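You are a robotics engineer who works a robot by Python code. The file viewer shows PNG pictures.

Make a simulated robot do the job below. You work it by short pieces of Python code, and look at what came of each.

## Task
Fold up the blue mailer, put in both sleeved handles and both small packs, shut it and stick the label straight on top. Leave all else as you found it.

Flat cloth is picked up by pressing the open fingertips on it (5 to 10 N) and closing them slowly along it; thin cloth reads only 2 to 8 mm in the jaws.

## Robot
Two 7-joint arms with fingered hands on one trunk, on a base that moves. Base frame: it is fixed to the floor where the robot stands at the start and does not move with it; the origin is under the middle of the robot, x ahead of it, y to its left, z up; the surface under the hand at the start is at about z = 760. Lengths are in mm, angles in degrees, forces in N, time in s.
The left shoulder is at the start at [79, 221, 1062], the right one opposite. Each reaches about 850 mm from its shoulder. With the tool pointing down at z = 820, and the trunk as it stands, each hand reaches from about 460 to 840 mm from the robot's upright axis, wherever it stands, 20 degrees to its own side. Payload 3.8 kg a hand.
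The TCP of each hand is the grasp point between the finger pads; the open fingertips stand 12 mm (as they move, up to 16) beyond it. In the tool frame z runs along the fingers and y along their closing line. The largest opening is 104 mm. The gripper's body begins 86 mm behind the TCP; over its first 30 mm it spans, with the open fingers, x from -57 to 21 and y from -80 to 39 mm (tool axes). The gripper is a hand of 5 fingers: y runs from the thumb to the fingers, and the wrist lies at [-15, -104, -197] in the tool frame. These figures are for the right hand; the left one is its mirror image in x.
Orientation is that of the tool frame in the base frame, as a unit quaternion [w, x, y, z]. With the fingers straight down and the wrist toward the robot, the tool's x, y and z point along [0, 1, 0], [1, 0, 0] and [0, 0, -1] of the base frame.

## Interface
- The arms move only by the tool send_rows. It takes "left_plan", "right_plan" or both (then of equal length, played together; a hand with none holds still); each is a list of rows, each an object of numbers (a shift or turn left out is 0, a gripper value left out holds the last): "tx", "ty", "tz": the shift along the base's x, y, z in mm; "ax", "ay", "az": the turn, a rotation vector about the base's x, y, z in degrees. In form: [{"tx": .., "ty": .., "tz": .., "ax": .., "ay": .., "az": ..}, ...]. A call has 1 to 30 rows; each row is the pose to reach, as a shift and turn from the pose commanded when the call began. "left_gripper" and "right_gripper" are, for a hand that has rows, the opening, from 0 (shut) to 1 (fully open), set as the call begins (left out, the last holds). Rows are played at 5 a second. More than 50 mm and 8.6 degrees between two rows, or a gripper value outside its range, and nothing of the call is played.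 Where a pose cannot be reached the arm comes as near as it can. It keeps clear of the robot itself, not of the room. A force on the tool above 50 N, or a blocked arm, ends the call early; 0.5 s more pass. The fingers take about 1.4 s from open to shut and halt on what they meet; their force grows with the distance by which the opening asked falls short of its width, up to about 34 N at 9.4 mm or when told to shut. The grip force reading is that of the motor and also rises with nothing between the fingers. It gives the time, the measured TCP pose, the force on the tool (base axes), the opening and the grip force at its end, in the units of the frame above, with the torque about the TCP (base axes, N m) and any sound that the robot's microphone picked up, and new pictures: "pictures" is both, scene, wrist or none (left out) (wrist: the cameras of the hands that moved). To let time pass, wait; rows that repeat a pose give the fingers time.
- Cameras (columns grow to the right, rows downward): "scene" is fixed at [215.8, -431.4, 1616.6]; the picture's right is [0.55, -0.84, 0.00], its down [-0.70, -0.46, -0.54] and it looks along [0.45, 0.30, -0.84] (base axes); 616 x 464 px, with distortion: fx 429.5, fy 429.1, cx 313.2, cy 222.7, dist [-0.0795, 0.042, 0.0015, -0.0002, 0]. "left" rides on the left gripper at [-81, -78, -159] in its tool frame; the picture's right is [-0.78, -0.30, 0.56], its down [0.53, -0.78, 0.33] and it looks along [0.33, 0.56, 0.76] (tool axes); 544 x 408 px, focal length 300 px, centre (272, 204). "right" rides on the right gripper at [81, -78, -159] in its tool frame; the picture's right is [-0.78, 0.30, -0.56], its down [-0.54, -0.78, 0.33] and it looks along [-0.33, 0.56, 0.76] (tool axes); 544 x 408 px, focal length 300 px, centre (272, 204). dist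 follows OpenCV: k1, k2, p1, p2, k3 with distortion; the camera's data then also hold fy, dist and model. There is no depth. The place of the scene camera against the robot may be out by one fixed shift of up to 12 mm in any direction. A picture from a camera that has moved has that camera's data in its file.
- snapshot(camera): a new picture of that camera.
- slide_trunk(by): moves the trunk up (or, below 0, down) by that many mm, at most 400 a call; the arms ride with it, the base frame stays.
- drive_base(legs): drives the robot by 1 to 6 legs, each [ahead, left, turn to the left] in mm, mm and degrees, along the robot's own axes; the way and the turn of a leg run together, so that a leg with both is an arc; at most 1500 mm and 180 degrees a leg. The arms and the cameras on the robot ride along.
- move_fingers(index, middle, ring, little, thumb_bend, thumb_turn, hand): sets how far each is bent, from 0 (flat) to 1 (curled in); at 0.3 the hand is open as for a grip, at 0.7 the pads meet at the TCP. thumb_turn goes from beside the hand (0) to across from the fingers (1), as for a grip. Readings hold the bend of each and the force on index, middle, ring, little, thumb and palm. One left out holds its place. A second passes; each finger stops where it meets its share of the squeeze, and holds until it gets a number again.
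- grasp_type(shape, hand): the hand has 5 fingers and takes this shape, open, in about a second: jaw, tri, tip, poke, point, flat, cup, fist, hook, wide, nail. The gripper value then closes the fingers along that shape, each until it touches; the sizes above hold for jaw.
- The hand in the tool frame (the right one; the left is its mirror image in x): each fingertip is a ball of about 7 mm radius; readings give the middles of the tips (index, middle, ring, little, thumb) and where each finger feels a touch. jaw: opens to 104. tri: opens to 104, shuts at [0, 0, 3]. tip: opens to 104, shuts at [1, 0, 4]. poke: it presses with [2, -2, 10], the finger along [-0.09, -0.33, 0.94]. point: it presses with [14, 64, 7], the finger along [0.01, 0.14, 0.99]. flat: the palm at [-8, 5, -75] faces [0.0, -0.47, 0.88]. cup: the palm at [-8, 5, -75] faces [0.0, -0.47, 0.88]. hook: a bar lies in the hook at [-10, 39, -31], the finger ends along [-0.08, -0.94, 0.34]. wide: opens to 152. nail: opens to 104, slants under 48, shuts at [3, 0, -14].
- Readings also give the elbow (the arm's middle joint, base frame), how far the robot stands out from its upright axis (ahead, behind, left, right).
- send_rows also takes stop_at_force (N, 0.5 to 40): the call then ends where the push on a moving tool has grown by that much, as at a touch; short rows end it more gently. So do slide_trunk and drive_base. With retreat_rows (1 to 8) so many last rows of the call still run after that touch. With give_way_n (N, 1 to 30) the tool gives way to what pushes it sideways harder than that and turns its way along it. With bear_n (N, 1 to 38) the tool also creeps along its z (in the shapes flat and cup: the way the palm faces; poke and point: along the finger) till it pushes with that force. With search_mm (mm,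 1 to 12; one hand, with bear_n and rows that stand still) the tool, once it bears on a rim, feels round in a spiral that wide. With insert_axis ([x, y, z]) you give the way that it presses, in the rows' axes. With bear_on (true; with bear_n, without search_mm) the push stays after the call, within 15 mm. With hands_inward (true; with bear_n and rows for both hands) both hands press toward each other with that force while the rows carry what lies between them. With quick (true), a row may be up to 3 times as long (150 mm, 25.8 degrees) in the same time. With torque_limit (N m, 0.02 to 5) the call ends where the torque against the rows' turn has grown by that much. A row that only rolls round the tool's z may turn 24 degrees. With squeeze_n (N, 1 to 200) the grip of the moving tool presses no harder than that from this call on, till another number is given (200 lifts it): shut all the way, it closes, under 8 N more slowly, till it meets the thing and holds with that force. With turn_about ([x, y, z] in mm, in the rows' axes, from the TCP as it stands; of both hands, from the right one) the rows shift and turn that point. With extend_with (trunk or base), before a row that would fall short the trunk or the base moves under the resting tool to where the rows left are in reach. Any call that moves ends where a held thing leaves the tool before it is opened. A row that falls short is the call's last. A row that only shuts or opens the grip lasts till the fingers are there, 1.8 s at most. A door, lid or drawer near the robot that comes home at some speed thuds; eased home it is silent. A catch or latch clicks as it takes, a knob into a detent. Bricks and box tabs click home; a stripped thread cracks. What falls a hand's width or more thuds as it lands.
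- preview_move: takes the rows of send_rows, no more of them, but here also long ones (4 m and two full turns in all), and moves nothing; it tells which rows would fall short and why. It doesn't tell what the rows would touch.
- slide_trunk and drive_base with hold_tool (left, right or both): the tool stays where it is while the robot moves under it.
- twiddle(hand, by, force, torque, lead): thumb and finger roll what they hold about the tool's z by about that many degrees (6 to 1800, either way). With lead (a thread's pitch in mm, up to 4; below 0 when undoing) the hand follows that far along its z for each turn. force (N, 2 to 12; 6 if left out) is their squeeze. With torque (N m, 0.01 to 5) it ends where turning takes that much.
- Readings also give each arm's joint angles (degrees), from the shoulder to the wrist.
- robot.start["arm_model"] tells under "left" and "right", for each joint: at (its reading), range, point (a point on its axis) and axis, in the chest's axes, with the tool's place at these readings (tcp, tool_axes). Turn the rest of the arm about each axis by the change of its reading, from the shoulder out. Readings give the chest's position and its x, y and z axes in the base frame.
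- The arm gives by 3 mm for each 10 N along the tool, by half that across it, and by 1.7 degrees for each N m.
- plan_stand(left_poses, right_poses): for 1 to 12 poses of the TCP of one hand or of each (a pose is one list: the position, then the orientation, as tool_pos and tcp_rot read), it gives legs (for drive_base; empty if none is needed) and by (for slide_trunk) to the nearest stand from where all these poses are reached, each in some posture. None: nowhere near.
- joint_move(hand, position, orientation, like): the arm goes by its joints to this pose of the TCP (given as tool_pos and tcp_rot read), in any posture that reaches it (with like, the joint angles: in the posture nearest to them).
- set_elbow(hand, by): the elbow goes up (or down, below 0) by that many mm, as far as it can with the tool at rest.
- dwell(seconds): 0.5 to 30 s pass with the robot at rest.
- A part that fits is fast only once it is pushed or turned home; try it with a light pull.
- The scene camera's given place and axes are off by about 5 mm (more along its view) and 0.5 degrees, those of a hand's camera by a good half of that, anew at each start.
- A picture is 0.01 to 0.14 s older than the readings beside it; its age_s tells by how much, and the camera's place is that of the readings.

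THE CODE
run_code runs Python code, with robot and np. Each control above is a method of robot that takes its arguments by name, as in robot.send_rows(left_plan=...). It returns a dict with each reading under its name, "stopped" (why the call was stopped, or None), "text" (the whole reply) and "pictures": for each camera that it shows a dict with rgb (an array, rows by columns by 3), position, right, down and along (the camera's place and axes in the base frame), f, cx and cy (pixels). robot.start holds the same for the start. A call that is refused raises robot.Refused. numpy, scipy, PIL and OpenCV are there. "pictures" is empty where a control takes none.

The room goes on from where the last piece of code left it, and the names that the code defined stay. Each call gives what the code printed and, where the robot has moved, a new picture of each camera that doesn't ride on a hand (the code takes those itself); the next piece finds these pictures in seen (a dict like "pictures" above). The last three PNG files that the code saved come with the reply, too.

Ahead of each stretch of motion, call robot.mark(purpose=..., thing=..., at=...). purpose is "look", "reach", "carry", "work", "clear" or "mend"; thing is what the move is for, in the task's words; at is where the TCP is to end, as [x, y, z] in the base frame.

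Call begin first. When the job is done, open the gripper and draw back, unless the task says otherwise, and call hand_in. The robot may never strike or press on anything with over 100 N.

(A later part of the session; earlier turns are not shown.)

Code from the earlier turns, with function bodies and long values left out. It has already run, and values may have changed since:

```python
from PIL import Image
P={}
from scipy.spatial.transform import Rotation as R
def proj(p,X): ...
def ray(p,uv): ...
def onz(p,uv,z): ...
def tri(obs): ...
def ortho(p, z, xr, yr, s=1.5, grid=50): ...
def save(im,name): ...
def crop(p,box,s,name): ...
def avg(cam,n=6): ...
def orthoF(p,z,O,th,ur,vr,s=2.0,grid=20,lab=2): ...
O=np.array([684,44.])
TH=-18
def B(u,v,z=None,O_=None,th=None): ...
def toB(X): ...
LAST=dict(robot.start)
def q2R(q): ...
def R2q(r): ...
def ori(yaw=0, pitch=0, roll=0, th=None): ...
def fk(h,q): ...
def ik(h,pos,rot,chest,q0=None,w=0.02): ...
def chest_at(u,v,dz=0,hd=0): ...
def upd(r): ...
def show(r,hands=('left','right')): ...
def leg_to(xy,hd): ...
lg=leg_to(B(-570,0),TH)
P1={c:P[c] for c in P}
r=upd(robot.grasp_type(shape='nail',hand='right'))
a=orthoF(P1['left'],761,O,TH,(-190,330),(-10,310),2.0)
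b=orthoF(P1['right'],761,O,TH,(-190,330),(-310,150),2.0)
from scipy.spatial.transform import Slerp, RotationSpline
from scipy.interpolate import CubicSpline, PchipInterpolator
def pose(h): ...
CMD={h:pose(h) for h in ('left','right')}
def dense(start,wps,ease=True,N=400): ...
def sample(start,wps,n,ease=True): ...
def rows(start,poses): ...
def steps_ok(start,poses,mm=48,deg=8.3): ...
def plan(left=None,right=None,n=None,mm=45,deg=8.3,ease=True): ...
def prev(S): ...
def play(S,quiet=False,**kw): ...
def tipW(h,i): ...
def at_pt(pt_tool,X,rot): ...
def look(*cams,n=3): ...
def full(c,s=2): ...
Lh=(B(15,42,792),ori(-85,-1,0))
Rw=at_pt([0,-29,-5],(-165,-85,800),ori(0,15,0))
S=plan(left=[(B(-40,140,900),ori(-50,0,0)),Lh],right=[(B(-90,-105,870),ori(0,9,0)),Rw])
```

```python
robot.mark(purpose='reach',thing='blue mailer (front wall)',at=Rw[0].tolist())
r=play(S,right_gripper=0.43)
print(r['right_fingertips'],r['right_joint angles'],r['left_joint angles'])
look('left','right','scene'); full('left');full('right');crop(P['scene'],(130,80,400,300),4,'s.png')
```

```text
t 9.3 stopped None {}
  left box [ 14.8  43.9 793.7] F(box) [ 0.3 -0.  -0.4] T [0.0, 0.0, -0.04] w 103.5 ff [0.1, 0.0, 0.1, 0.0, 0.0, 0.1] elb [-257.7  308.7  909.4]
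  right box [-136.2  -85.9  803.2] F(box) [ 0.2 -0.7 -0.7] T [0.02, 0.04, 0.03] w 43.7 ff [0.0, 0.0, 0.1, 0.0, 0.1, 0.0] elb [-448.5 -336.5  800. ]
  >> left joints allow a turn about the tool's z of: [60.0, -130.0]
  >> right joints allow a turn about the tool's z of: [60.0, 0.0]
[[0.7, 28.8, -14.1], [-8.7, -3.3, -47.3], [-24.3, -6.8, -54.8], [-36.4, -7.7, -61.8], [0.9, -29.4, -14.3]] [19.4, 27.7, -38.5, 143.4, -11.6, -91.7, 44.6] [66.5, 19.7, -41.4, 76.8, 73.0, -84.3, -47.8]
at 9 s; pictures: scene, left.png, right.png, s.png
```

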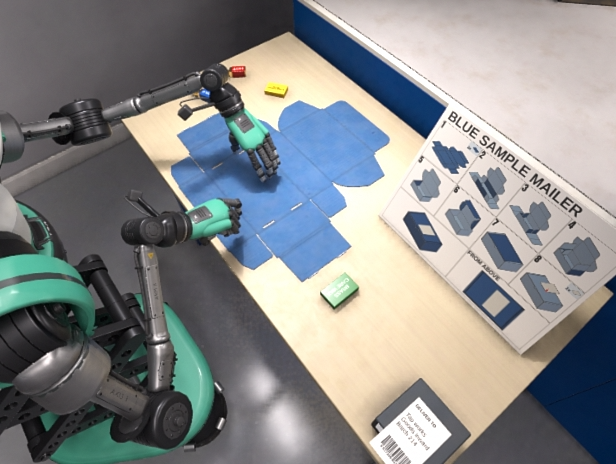

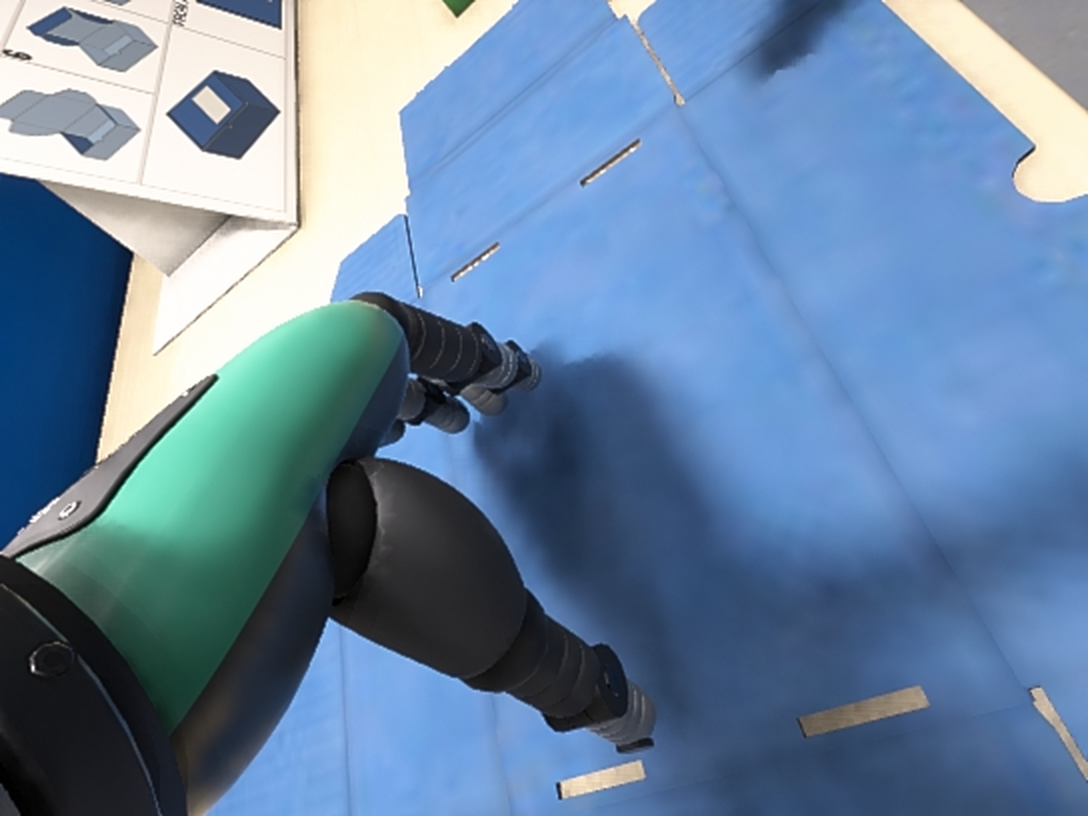

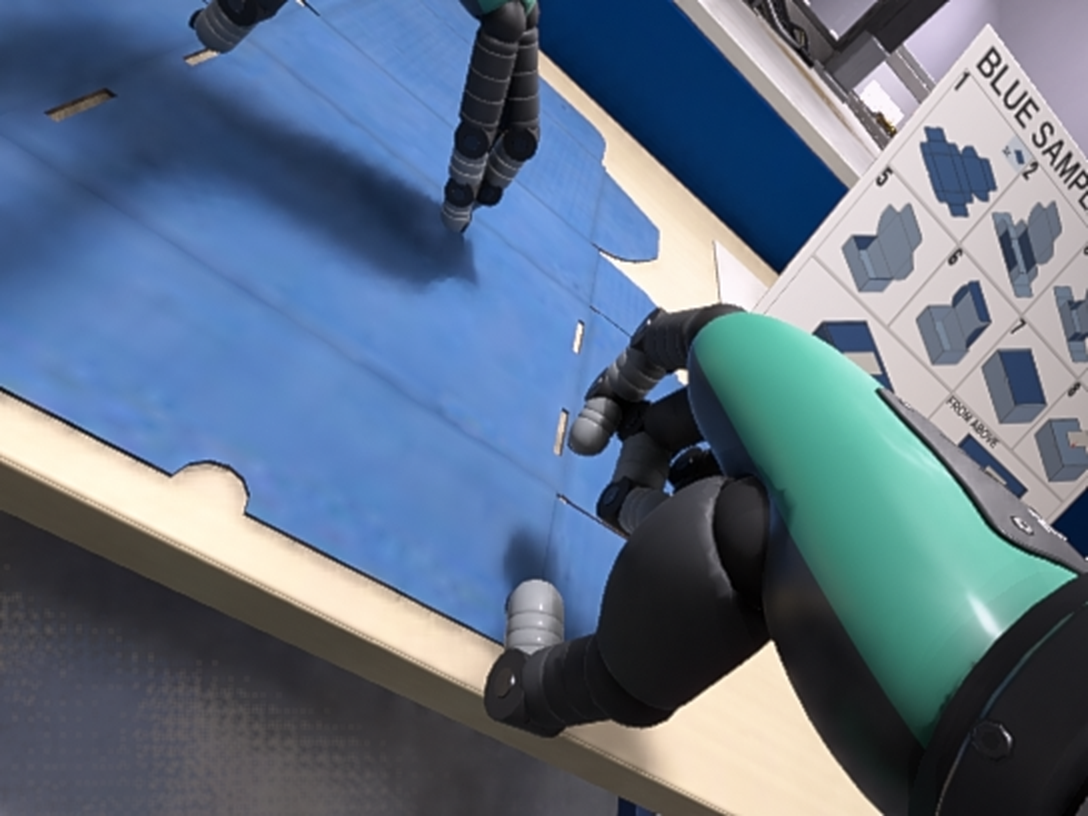

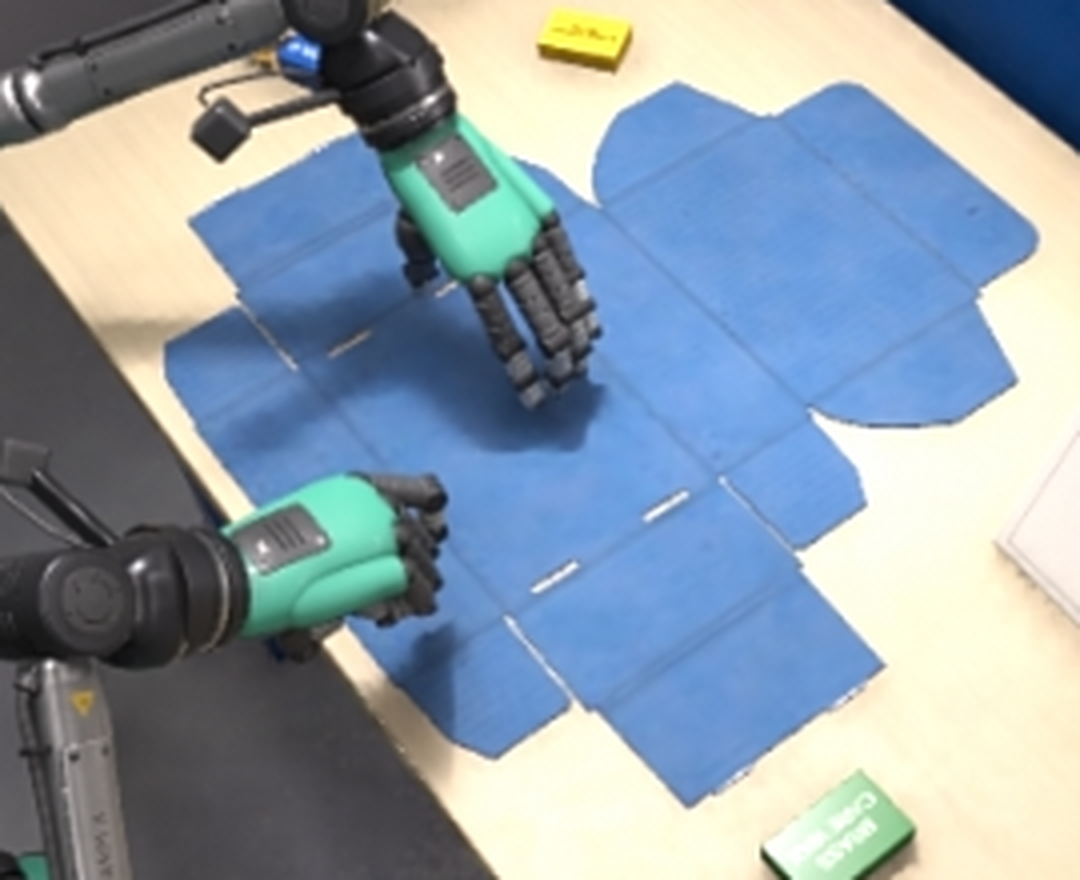

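```python
def camT(p,h,po=None):
    t,r=po or pose(h); Ri=r.inv()
    q=dict(p); q['position']=Ri.apply(p['position']-t)
    for k in('right','down','along'): q[k]=Ri.apply(p[k])
    return q
CT={h:camT(P[h],h) for h in('left','right')}
print(CT['right']['position'],CT['left']['position'])
def onx(p,uv,x):
    d=ray(p,uv); return p['position']+(x-p['position'][0])/d[0]*d
c=CT['right']
print('tip proj',proj(c,LAST['right_fingertips'][4])*2,proj(c,LAST['right_fingertips'][0])*2, proj(c,[0.1,-59.3,2.4])*2)
for nm,uv,x in [('IPdisc',(505,683),9),('tip top',(535,580),1),('idx DIP',(600,385),8),('idx PIP',(652,327),10),
                ('open IP disc',(491,686),9),('open nail a',(447,750),4.5),('open nail b',(481,753),-4.5),('open idx DIP',(593,368),7),('open idx PIP',(622,350),10)]:
    print(nm,onx(c,np.array(uv)/2-0.25,x))
look('right',n=8)
a=Image.fromarray(P['right']['rgb']).crop((80,0,150,50)).resize((700,500),Image.LANCZOS)
b=Image.fromarray(P['right']['rgb']).crop((200,70,270,120)).resize((700,500),Image.LANCZOS)
c_=Image.fromarray(P['right']['rgb']).crop((230,280,310,380)).resize((700,875),Image.LANCZOS)
d=Image.fromarray(P['right']['rgb']).crop((270,145,350,245)).resize((700,875),Image.LANCZOS)
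W=Image.new('RGB',(1400,1375))
for q,xy in zip((a,b,c_,d),((0,0),(700,0),(0,500),(700,500))): W.paste(q.point(lambda x:int(255*(x/255)**0.6)),xy)
W.save('tips.png')
print(proj(P['right'],B(*tipW('left',4))),proj(P['right'],B(*tipW('left',0))))
save(orthoF(P['right'],761,O,TH,(-200,-40),(-140,100),5.0,10),'f.png')
```

```text
[  82.8  -77.5 -159.9] [ -80.5  -78.6 -158.2]
tip proj [532.3 607.8] [586.5 437.7] [466.9 721.3]
IPdisc [  9.  -52.1 -26.8]
tip top [  1.  -20.7 -10.7]
idx DIP [  8.   41.6 -24.6]
idx PIP [ 10.   52.1 -48. ]
open IP disc [  9.  -52.9 -20.7]
open nail a [  4.5 -67.3  -0.5]
open nail b [ -4.5 -65.1  -1.7]
open idx DIP [  7.   55.2 -14.3]
open idx PIP [ 10.   49.9 -34.9]
[106.8  11.8] [225.6 105.6]
at 9 s; pictures: tips.png, f.png
```

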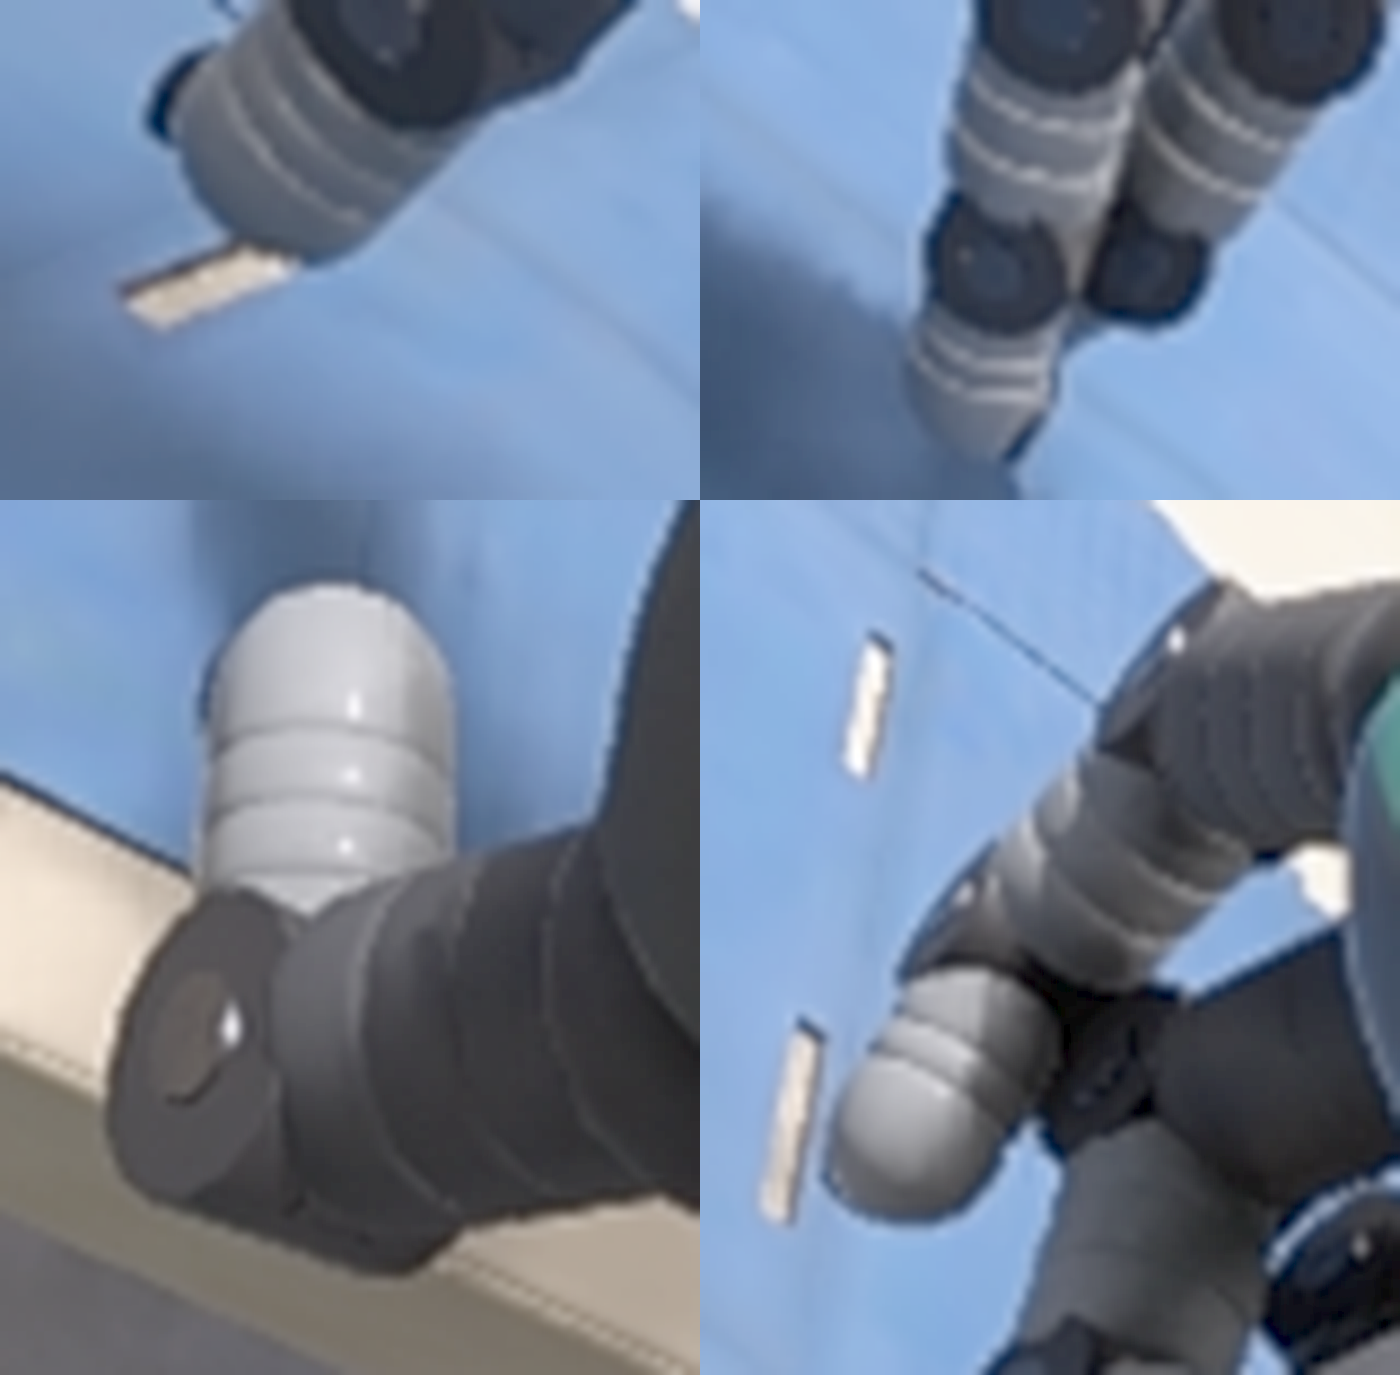

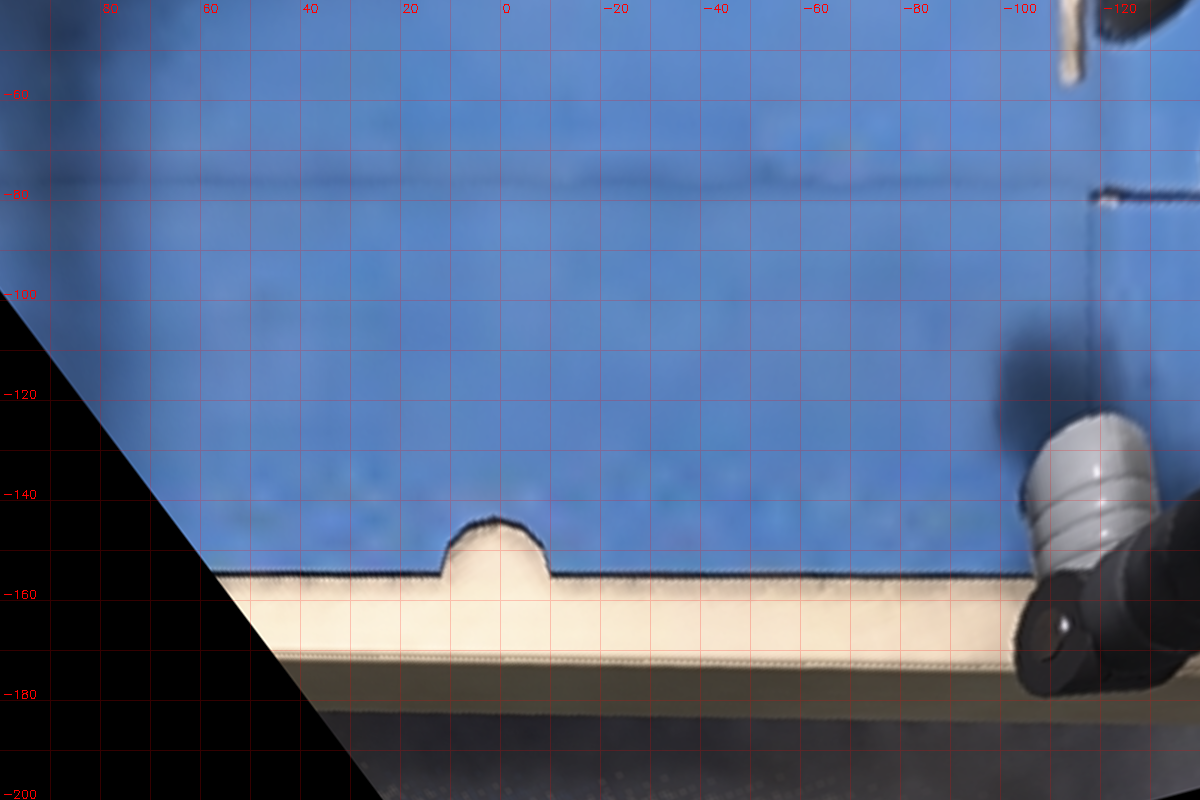

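```python
robot.mark(purpose='work',thing='blue mailer (hold its floor down)',at=B(15,42,772).tolist())
S=plan(left=[(B(15,42,777),CMD['left'][1])],n=2); S['left']+= [S['left'][-1]]*3
r=play(S,bear_n=8,bear_on=True)
print([tipW('left',i) for i in range(5)]); print(r['text'])
```

```text
t 10.5 stopped None {}
  left box [ 15.2  43.4 773.7] F(box) [-0.1  2.1  7.8] T [-0.49, 0.04, 0.03] w 103.3 ff [0.0, 8.3, 0.0, 0.0, 0.0, 0.0] elb [-262.8  304.6  898.8]
  right box [-136.7  -85.6  803.1] F(box) [ 0.4  0.9 -0.4] T [-0.01, 0.0, 0.02] w 43.7 ff [0.0, 0.0, 0.1, 0.1, 0.0, 0.0] elb [-448.5 -336.5  800. ]
  >> left joints allow a turn about the tool's z of: [60.0, -150.0]
[array([ 14.6, -14.6, 770.7]), array([ 31.3, -14.3, 770.4]), array([ 48.9, -14.2, 774.3]), array([ 63.1,  -9.3, 792.8]), array([  9.7, 102.2, 771.9])]
time_s: 10.5
left_tool_pos: [711.9, 80.6, 773.7]
left_tcp_rot: [0.002, 0.994, -0.11, 0.004]
left_force: [0.5, 2.0, 7.8]
left_mean force: [0.71, 1.05, 7.62]
left_still pressing with: 8
left_ft_torque: [-0.49, 0.04, 0.03]
left_width: 103.3
left_grip_force: 0.1
left_shape: jaw
left_bend: [0.3, 0.3, 0.3, 0.3, 0.3, 0.97]
left_finger forces: [0.0, 8.3, 0.0, 0.0, 0.0, 0.0]
left_fingertips: [[-6.1, 57.7, 3.1], [10.6, 59.0, 3.6], [28.1, 60.5, -0.2], [42.9, 57.0, -18.6], [0.0, -59.0, 1.6]]
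left_touch: [-, [7.9, 61.2, 11.1], -, -, -]
left_joint angles: [64.5, 19.7, -41.4, 75.9, 72.8, -81.9, -49.9]
left_elbow: [528.2, 414.9, 898.8]
right_tool_pos: [527.5, 4.8, 803.1]
right_tcp_rot: [0.105, 0.801, 0.584, 0.076]
right_force: [0.6, 0.7, -0.4]
right_mean force: [-0.09, -0.21, 0.1]
right_ft_torque: [-0.01, 0.0, 0.02]
right_width: 43.7
right_grip_force: 0.0
right_shape: nail
right_bend: [0.62, 0.93, 0.95, 0.96, 0.4, 1.0]
right_finger forces: [0.0, 0.0, 0.1, 0.1, 0.0, 0.0]
right_fingertips: [[0.7, 28.8, -14.1], [-8.7, -3.3, -47.3], [-24.3, -6.8, -54.8], [-36.4, -7.7, -61.8], [0.9, -29.4, -14.3]]
right_joint angles: [19.3, 27.8, -38.5, 143.3, -11.7, -91.6, 44.7]
right_elbow: [153.5, -137.4, 800.0]
left joints allow a turn about the tool's z of: [60.0, -150.0]
trunk travel left (down, up): [-150.0, 306.0]
robot x, y, heading: [142.4, 225.6, -17.9]
stands out: [650.0, 377.0, 380.0, 412.0]
chest position: [179.4, 213.3, 1071.6]
chest axes: [[0.923, -0.299, -0.2421], [0.3081, 0.9513, -0.0002], [0.2304, -0.0744, 0.9702]]
at 11 s; pictures: scene
```

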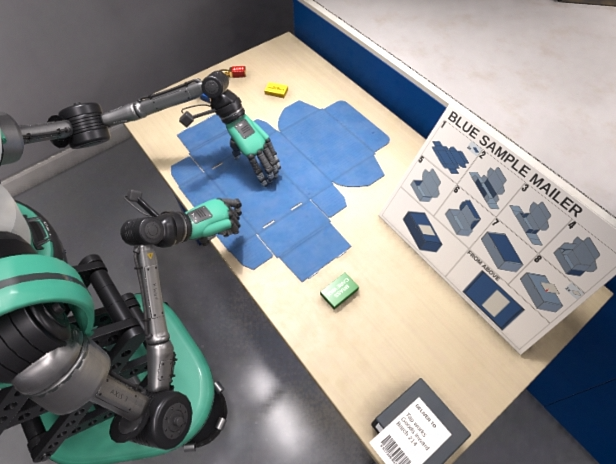

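```python
TT=np.array([0.9,-29.4,-14.3])
print(tipW('right',4))
rot=ori(0,15,0)
robot.mark(purpose='reach',thing='blue mailer (front wall edge)',at=at_pt(TT,(-162,-85,769),rot)[0].tolist())
r=play(plan(right=[at_pt(TT,(-162,-85,778),rot)],n=2),quiet=True)
r=play(plan(right=[at_pt(TT,(-162,-85,766),rot)],n=6,ease=False),stop_at_force=1.5)
def touch(h):
    print([l for l in LASTTXT.split('\n') if l.startswith(h+'_touch')])
LASTTXT=r['text']; touch('right'); print(tipW('right',4),r['right_fingertips'][4], r.get('right_touch'))
look('right'); crop(P['right'],(180,240,340,400),6,'r.png')
```

```text
[-168.8  -84.8  809.4]
t 13.3 stopped stopped in row 6 (right hand): the force on the tool changed by as much as was asked; the commanded pose now lies on the row's line, as far along as the tool got {}
  left box [ 15.8  43.2 774.3] F(box) [0.2 2.7 7.8] T [-0.49, 0.04, 0.03] w 103.8 ff [0.0, 8.1, 0.0, 0.0, 0.0, 0.0] elb [-262.8  304.6  898.8]
  right box [-130.1  -86.   763.3] F(box) [0.  0.2 0.7] T [-0.02, 0.0, 0.02] w 43.7 ff [0.1, 0.0, 0.1, 0.0, 0.3, 0.0] elb [-462.7 -347.3  803.9]
  >> right joints allow a turn about the tool's z of: [70.0, -270.0]
  >> stopped in row 6 (right hand): the force on the tool changed by as much as was asked; the commanded pose now lies on the row's line, as far along as the tool got
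['right_touch: [-, -, -, -, [-3.1, -33.8, -7.4]]']
[-162.7  -85.1  769.5] [1.0, -29.9, -14.4] [None, None, None, None, [-3.1, -33.8, -7.4]]
at 13 s; pictures: scene, r.png
```

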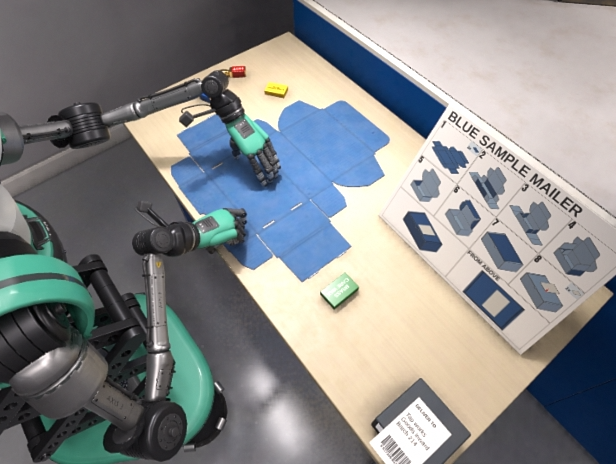

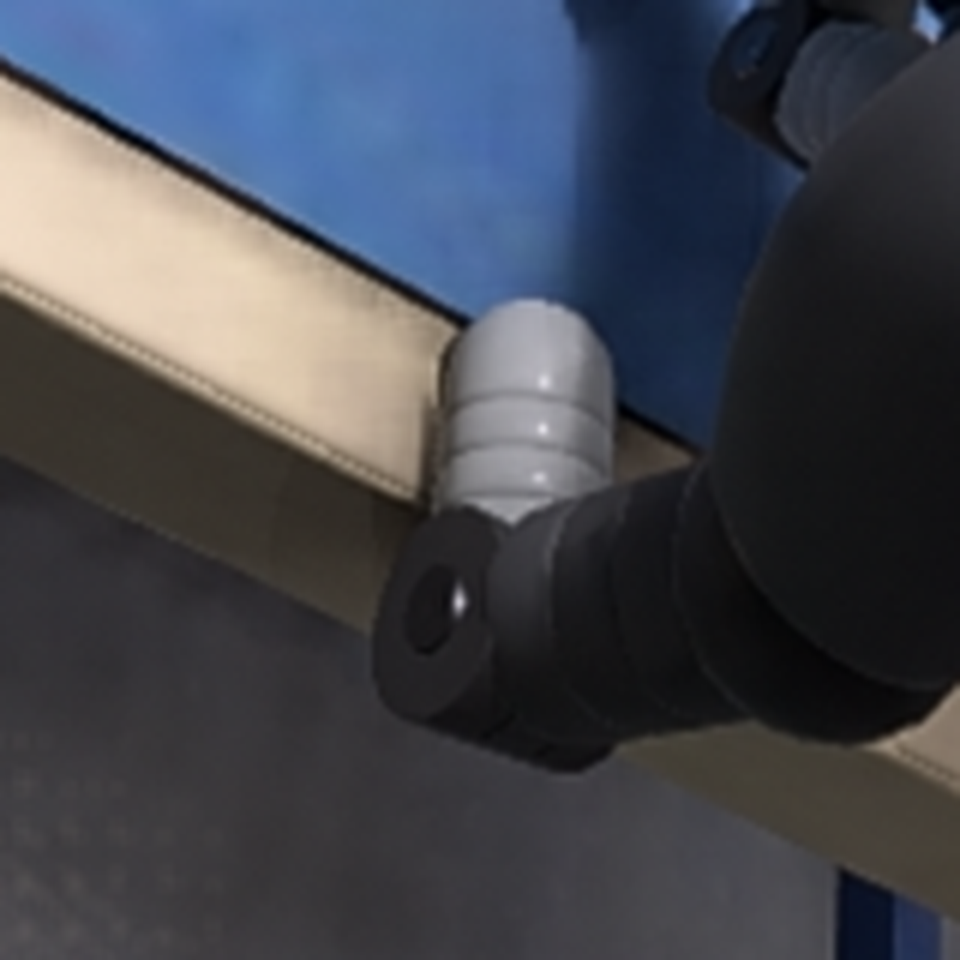

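```python
def rel(h,du=0,dv=0,dz=0,base=None):
    p,r=base or CMD[h]; return (p+R.from_euler('z',TH,degrees=True).apply([du,dv,dz]),r)
def tinfo(h):
    p,r=pose(h); t=LAST.get(h+'_touch') or [None]*5
    for i,n in enumerate(('index','middle','ring','little','thumb')):
        if t[i] is not None or i in (0,4):
            tp=np.array(LAST[h+'_fingertips'][i])
            print('   ',h,n,'tip',tipW(h,i),'tool',tp,'touch',None if t[i] is None else (toB(p+r.apply(t[i])),'rel',R.from_euler('z',-TH,degrees=True).apply(r.apply(np.array(t[i])-tp))))
_upd=upd
def upd(r):
    for h in('left','right'):
        if h+'_tool_pos' in r: LAST[h+'_touch']=None
    return _upd(r)
robot.mark(purpose='work',thing='blue mailer (get under the front wall)',at=rel('right',9,0,-0.6)[0].tolist())
r=play(plan(right=[rel('right',1,0,-0.6),rel('right',9,0,-0.6)],n=6,ease=False),stop_at_force=3.5); tinfo('right')
look('right'); crop(P['right'],(100,200,340,400),5,'r.png')
```

```text
t 14.5 stopped stopped in row 3 (right hand): the force on the tool changed by as much as was asked; the commanded pose now lies on the row's line, as far along as the tool got {}
  left box [ 16.2  42.8 774. ] F(box) [-0.8  1.7  6.8] T [-0.45, 0.05, 0.04] w 103.8 ff [0.0, 7.8, 0.0, 0.0, 0.0, 0.1] elb [-262.8  304.6  898.8]
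  right box [-128.6  -86.1  761.9] F(box) [-1.   0.4 -0.2] T [0.02, -0.03, 0.03] w 44.2 ff [0.0, 0.0, 0.1, 0.0, 0.2, 0.0] elb [-461.3 -346.   800.8]
  >> right joints allow a turn about the tool's z of: [70.0, -270.0]
  >> stopped in row 3 (right hand): the force on the tool changed by as much as was asked; the commanded pose now lies on the row's line, as far along as the tool got
    right index tip [-104.4  -85.4  782.9] tool [  0.7  28.8 -14.1] touch None
    right thumb tip [-161.2  -85.2  768.1] tool [  1.  -29.9 -14.4] touch None
at 14 s; pictures: scene, r.png
```

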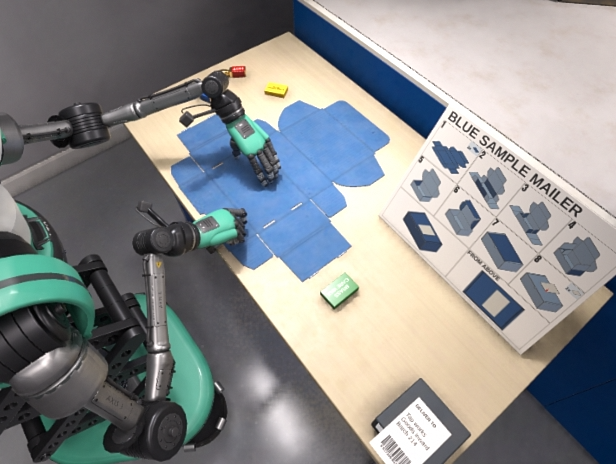

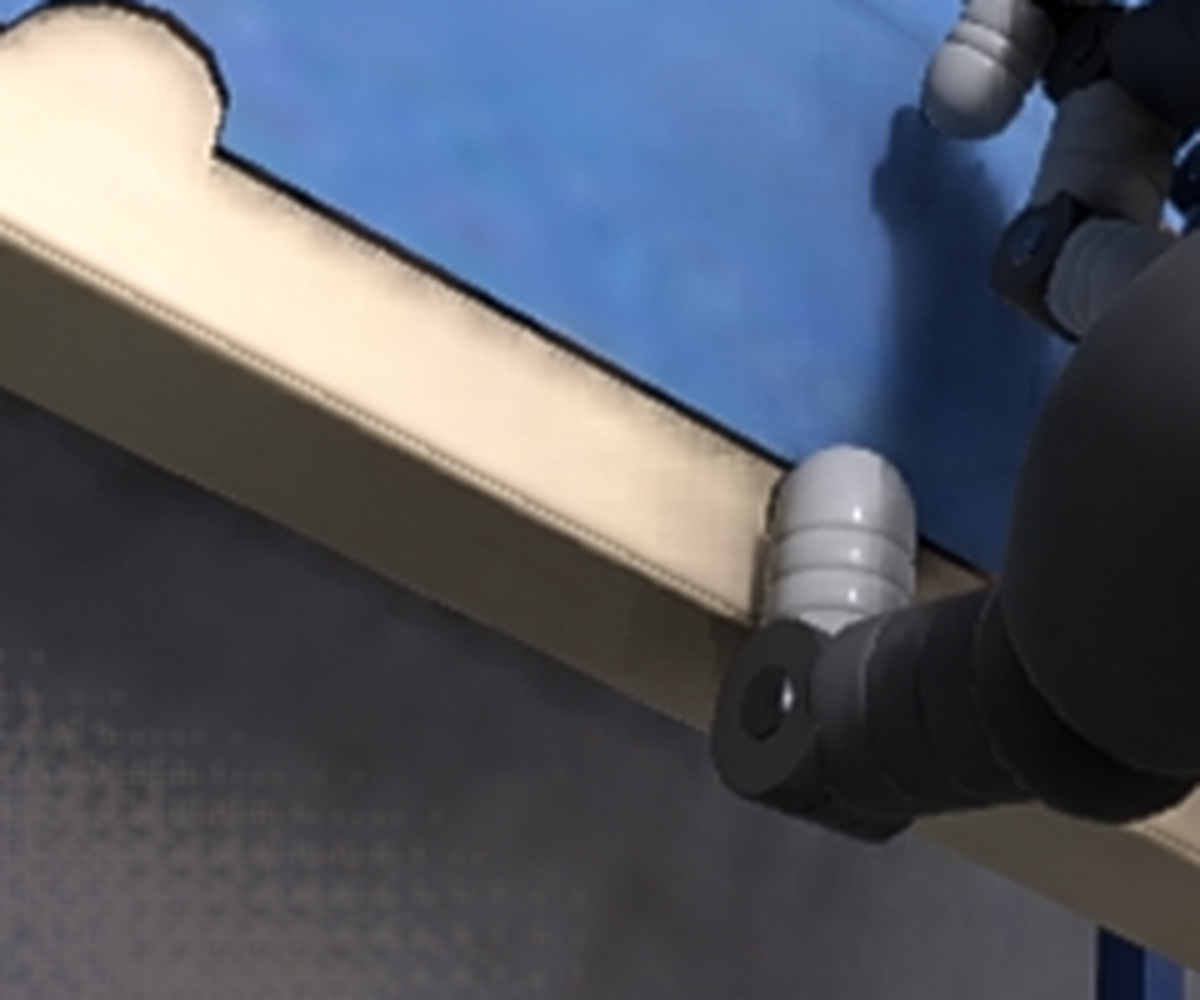

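```python
S=plan(right=[rel('right',6,0,0)],n=5,ease=False); S['right']+=[S['right'][-1]]*2
r=play(S,bear_n=2); tinfo('right'); print(r.get('right_mean force'))
look('right'); crop(P['right'],(100,200,340,400),5,'r.png')
```

```text
t 16.4 stopped None {}
  left box [ 15.   41.7 772.4] F(box) [ 2.3 -0.6  6.4] T [-0.39, -0.02, 0.15] w 103.6 ff [0.1, 6.4, 0.1, 0.0, 0.0, 0.0] elb [-262.   307.7  899. ]
  right box [-123.9  -84.5  762. ] F(box) [-4.1 -1.3  0. ] T [0.03, -0.03, 0.03] w 44.5 ff [0.1, 0.1, 0.1, 0.0, 3.5, 0.0] elb [-457.5 -346.9  800. ]
  >> right joints allow a turn about the tool's z of: [70.0, -270.0]
    right index tip [-99.7 -83.7 783. ] tool [  0.7  28.8 -14.1] touch None
    right thumb tip [-156.5  -83.7  768.3] tool [  1.  -29.9 -14.4] touch (array([-149. ,  -87. ,  761.2]), 'rel', array([ 7.5, -3.3, -7.1]))
[-3.54, 0.18, 0.27]
at 16 s; pictures: scene, r.png
```

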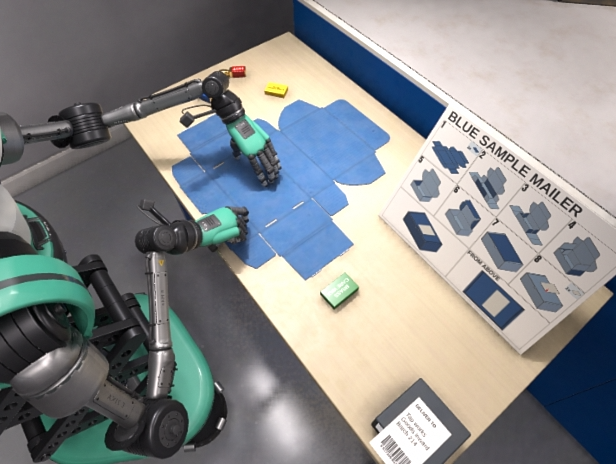

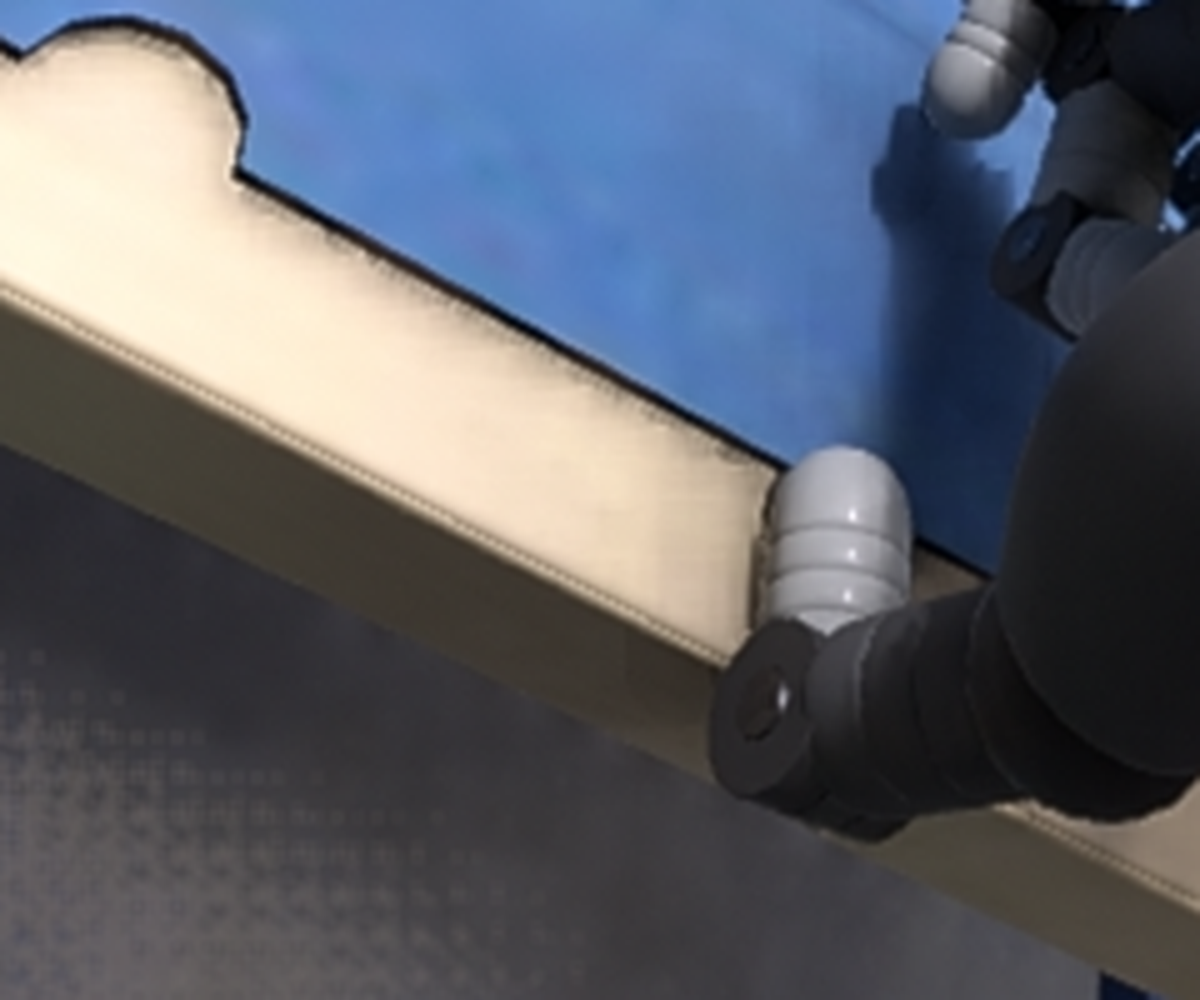

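```python
look('left','right','scene')
a=orthoF(P['left'],762.5,O,TH,(-180,110),(-210,150),3.0,10,4);b=orthoF(P['right'],762.5,O,TH,(-180,110),(-210,150),3.0,10,4)
save(a,'a.png');save(b,'b.png')
```

```text
at 16 s; pictures: a.png, b.png
```

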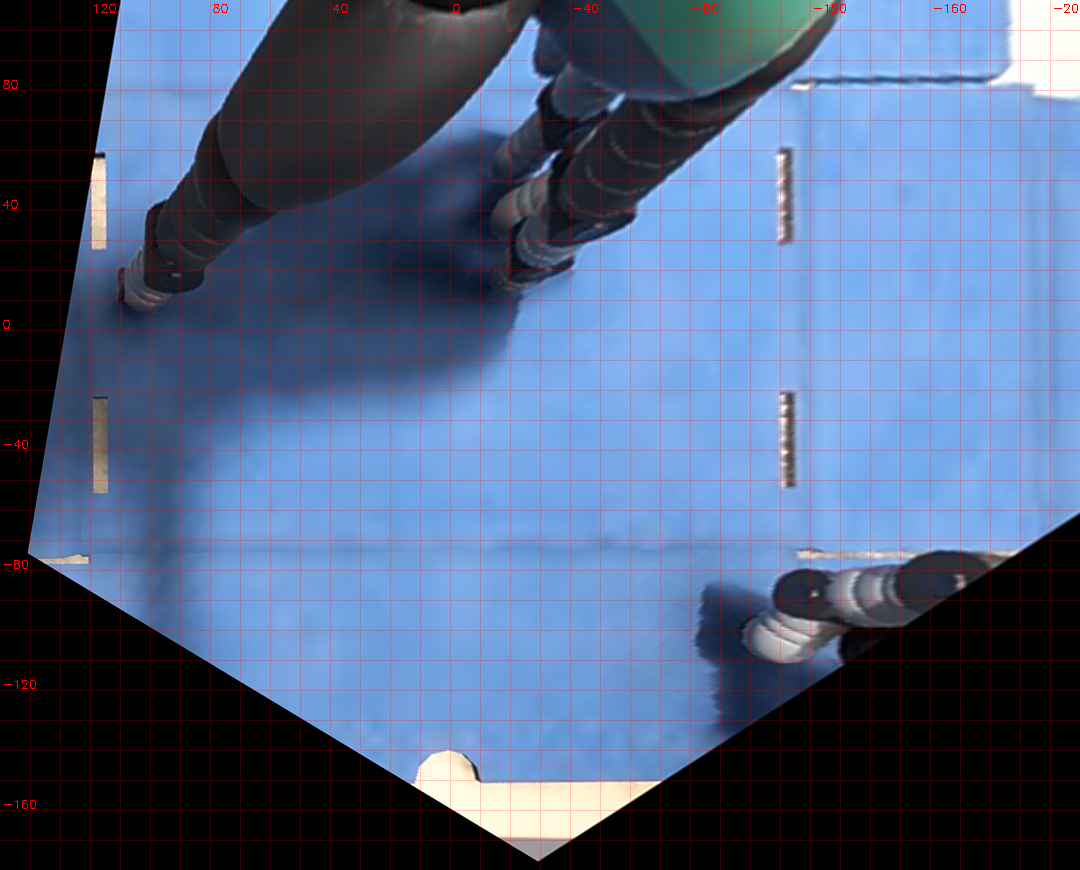

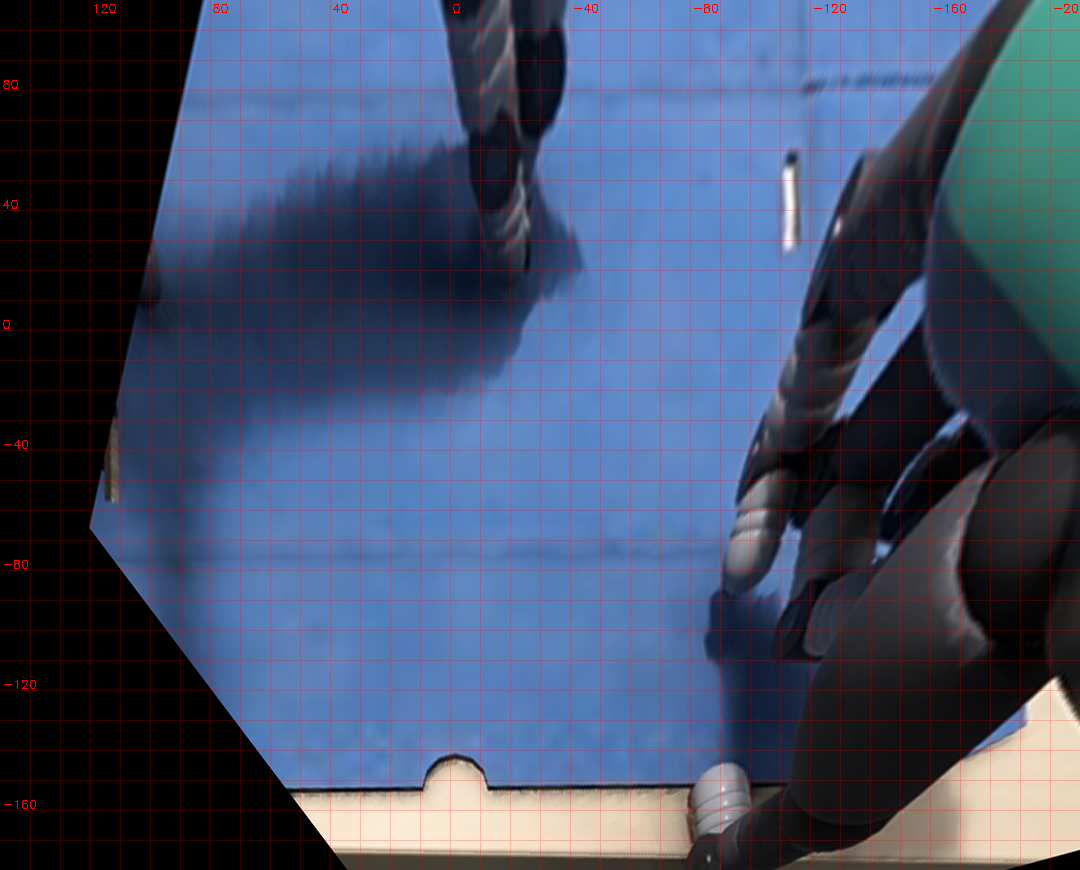

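```python
def dirW(du,dv,dz=0): return R.from_euler('z',TH,degrees=True).apply([du,dv,dz])
base=CMD['right']; rr=76.0
S={'right':[rel('right',rr*(1-np.cos(np.radians(a))),0,rr*np.sin(np.radians(a)),base) for a in (1,2.5,5,8,12,16,20)]}
robot.mark(purpose='work',thing='blue mailer (fold the front wall up)',at=S['right'][-1][0].tolist())
r=play(S,bear_n=3,insert_axis=dirW(1,0,-0.15).tolist()); tinfo('right')
look('right','left'); full('right'); full('left')
```

```text
t 18.3 stopped None {}
  left box [ 17.1  42.5 773. ] F(box) [ 2.  -1.3  8. ] T [-0.57, 0.03, 0.19] w 104.0 ff [0.0, 8.4, 0.1, 0.0, 0.0, 0.0] elb [-260.1  306.9  899.4]
  right box [-116.1  -86.2  787. ] F(box) [-0.7  0.5  0.4] T [0.0, 0.03, -0.01] w 43.9 ff [0.0, 0.1, 0.1, 0.0, 0.1, 0.0] elb [-440.1 -337.2  798.8]
  >> right joints allow a turn about the tool's z of: [70.0, -270.0]
    right index tip [-92.  -85.4 808.1] tool [  0.7  28.8 -14.1] touch None
    right thumb tip [-148.8  -85.3  793.2] tool [  1.  -29.9 -14.4] touch None
at 18 s; pictures: scene, right.png, left.png
```

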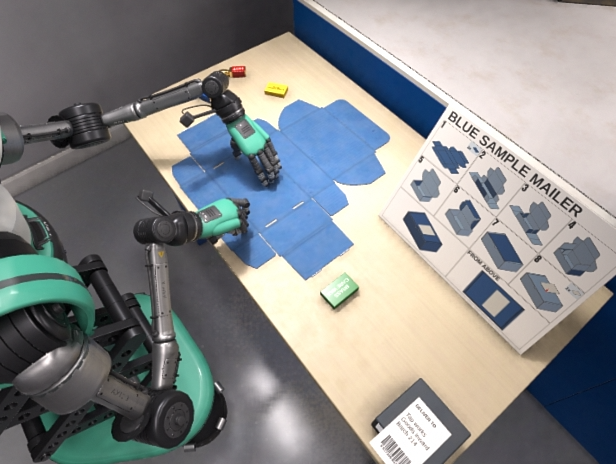

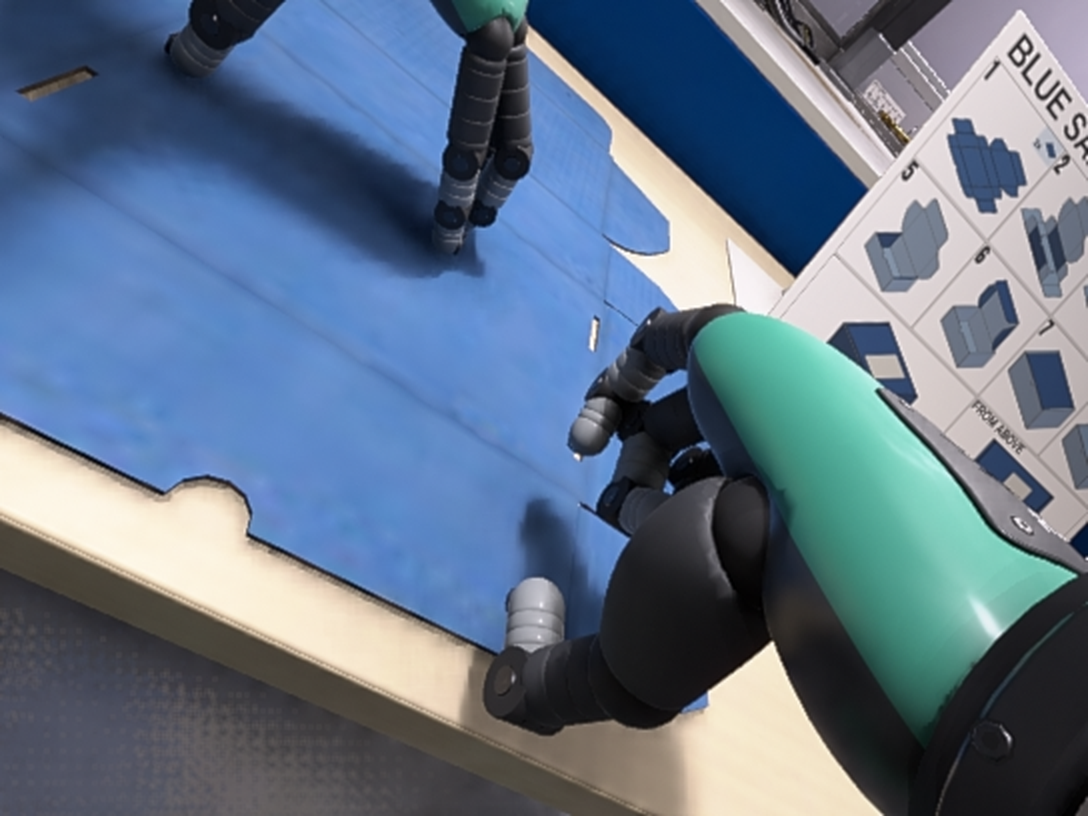

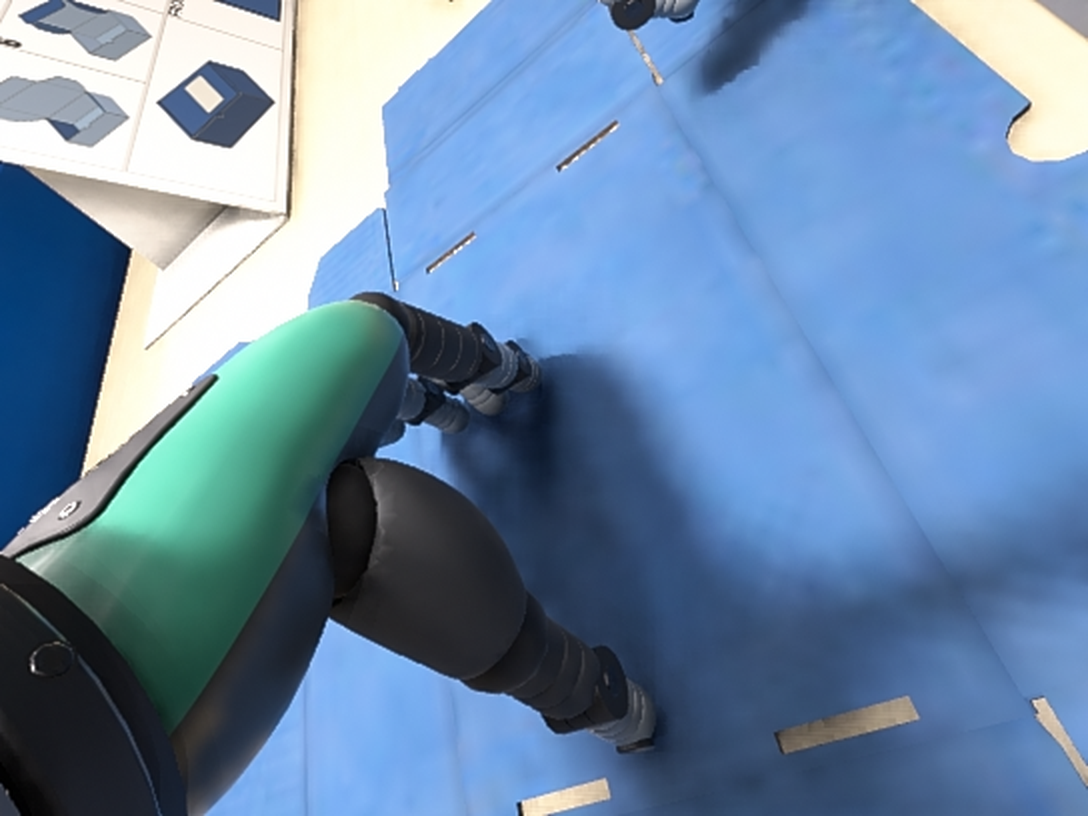

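```python
rot=ori(0,4,0)
robot.mark(purpose='mend',thing='blue mailer (front wall edge)',at=at_pt(TT,(-163,-80,770),rot)[0].tolist())
r=play(plan(right=[at_pt(TT,(-163,-80,784),rot),at_pt(TT,(-163,-80,773),rot)],n=4),quiet=True)
r=play({'right':[CMD['right']]*4},bear_n=3); tinfo('right'); print(r.get('right_mean force'))
```

```text
t 21.0 stopped None {}
  left box [ 16.8  42.1 773.1] F(box) [-0.4 -0.9  7.3] T [-0.49, 0.05, 0.04] w 103.8 ff [0.0, 8.2, 0.1, 0.1, 0.0, 0.0] elb [-261.2  305.   901.2]
  right box [-132.7  -79.9  756.8] F(box) [-0.8  0.4 -0.7] T [-0.05, 0.01, 0.01] w 43.9 ff [0.0, 0.1, 0.0, 0.0, 0.1, 0.0] elb [-435.6 -319.8  793.1]
  >> right joints allow a turn about the tool's z of: [50.0, -250.0]
    right index tip [-105.   -79.2  772.9] tool [  0.7  28.8 -14.1] touch None
    right thumb tip [-163.6  -79.   769. ] tool [  1.  -29.9 -14.4] touch None
[0.03, 0.03, -0.19]
at 21 s; pictures: scene
```

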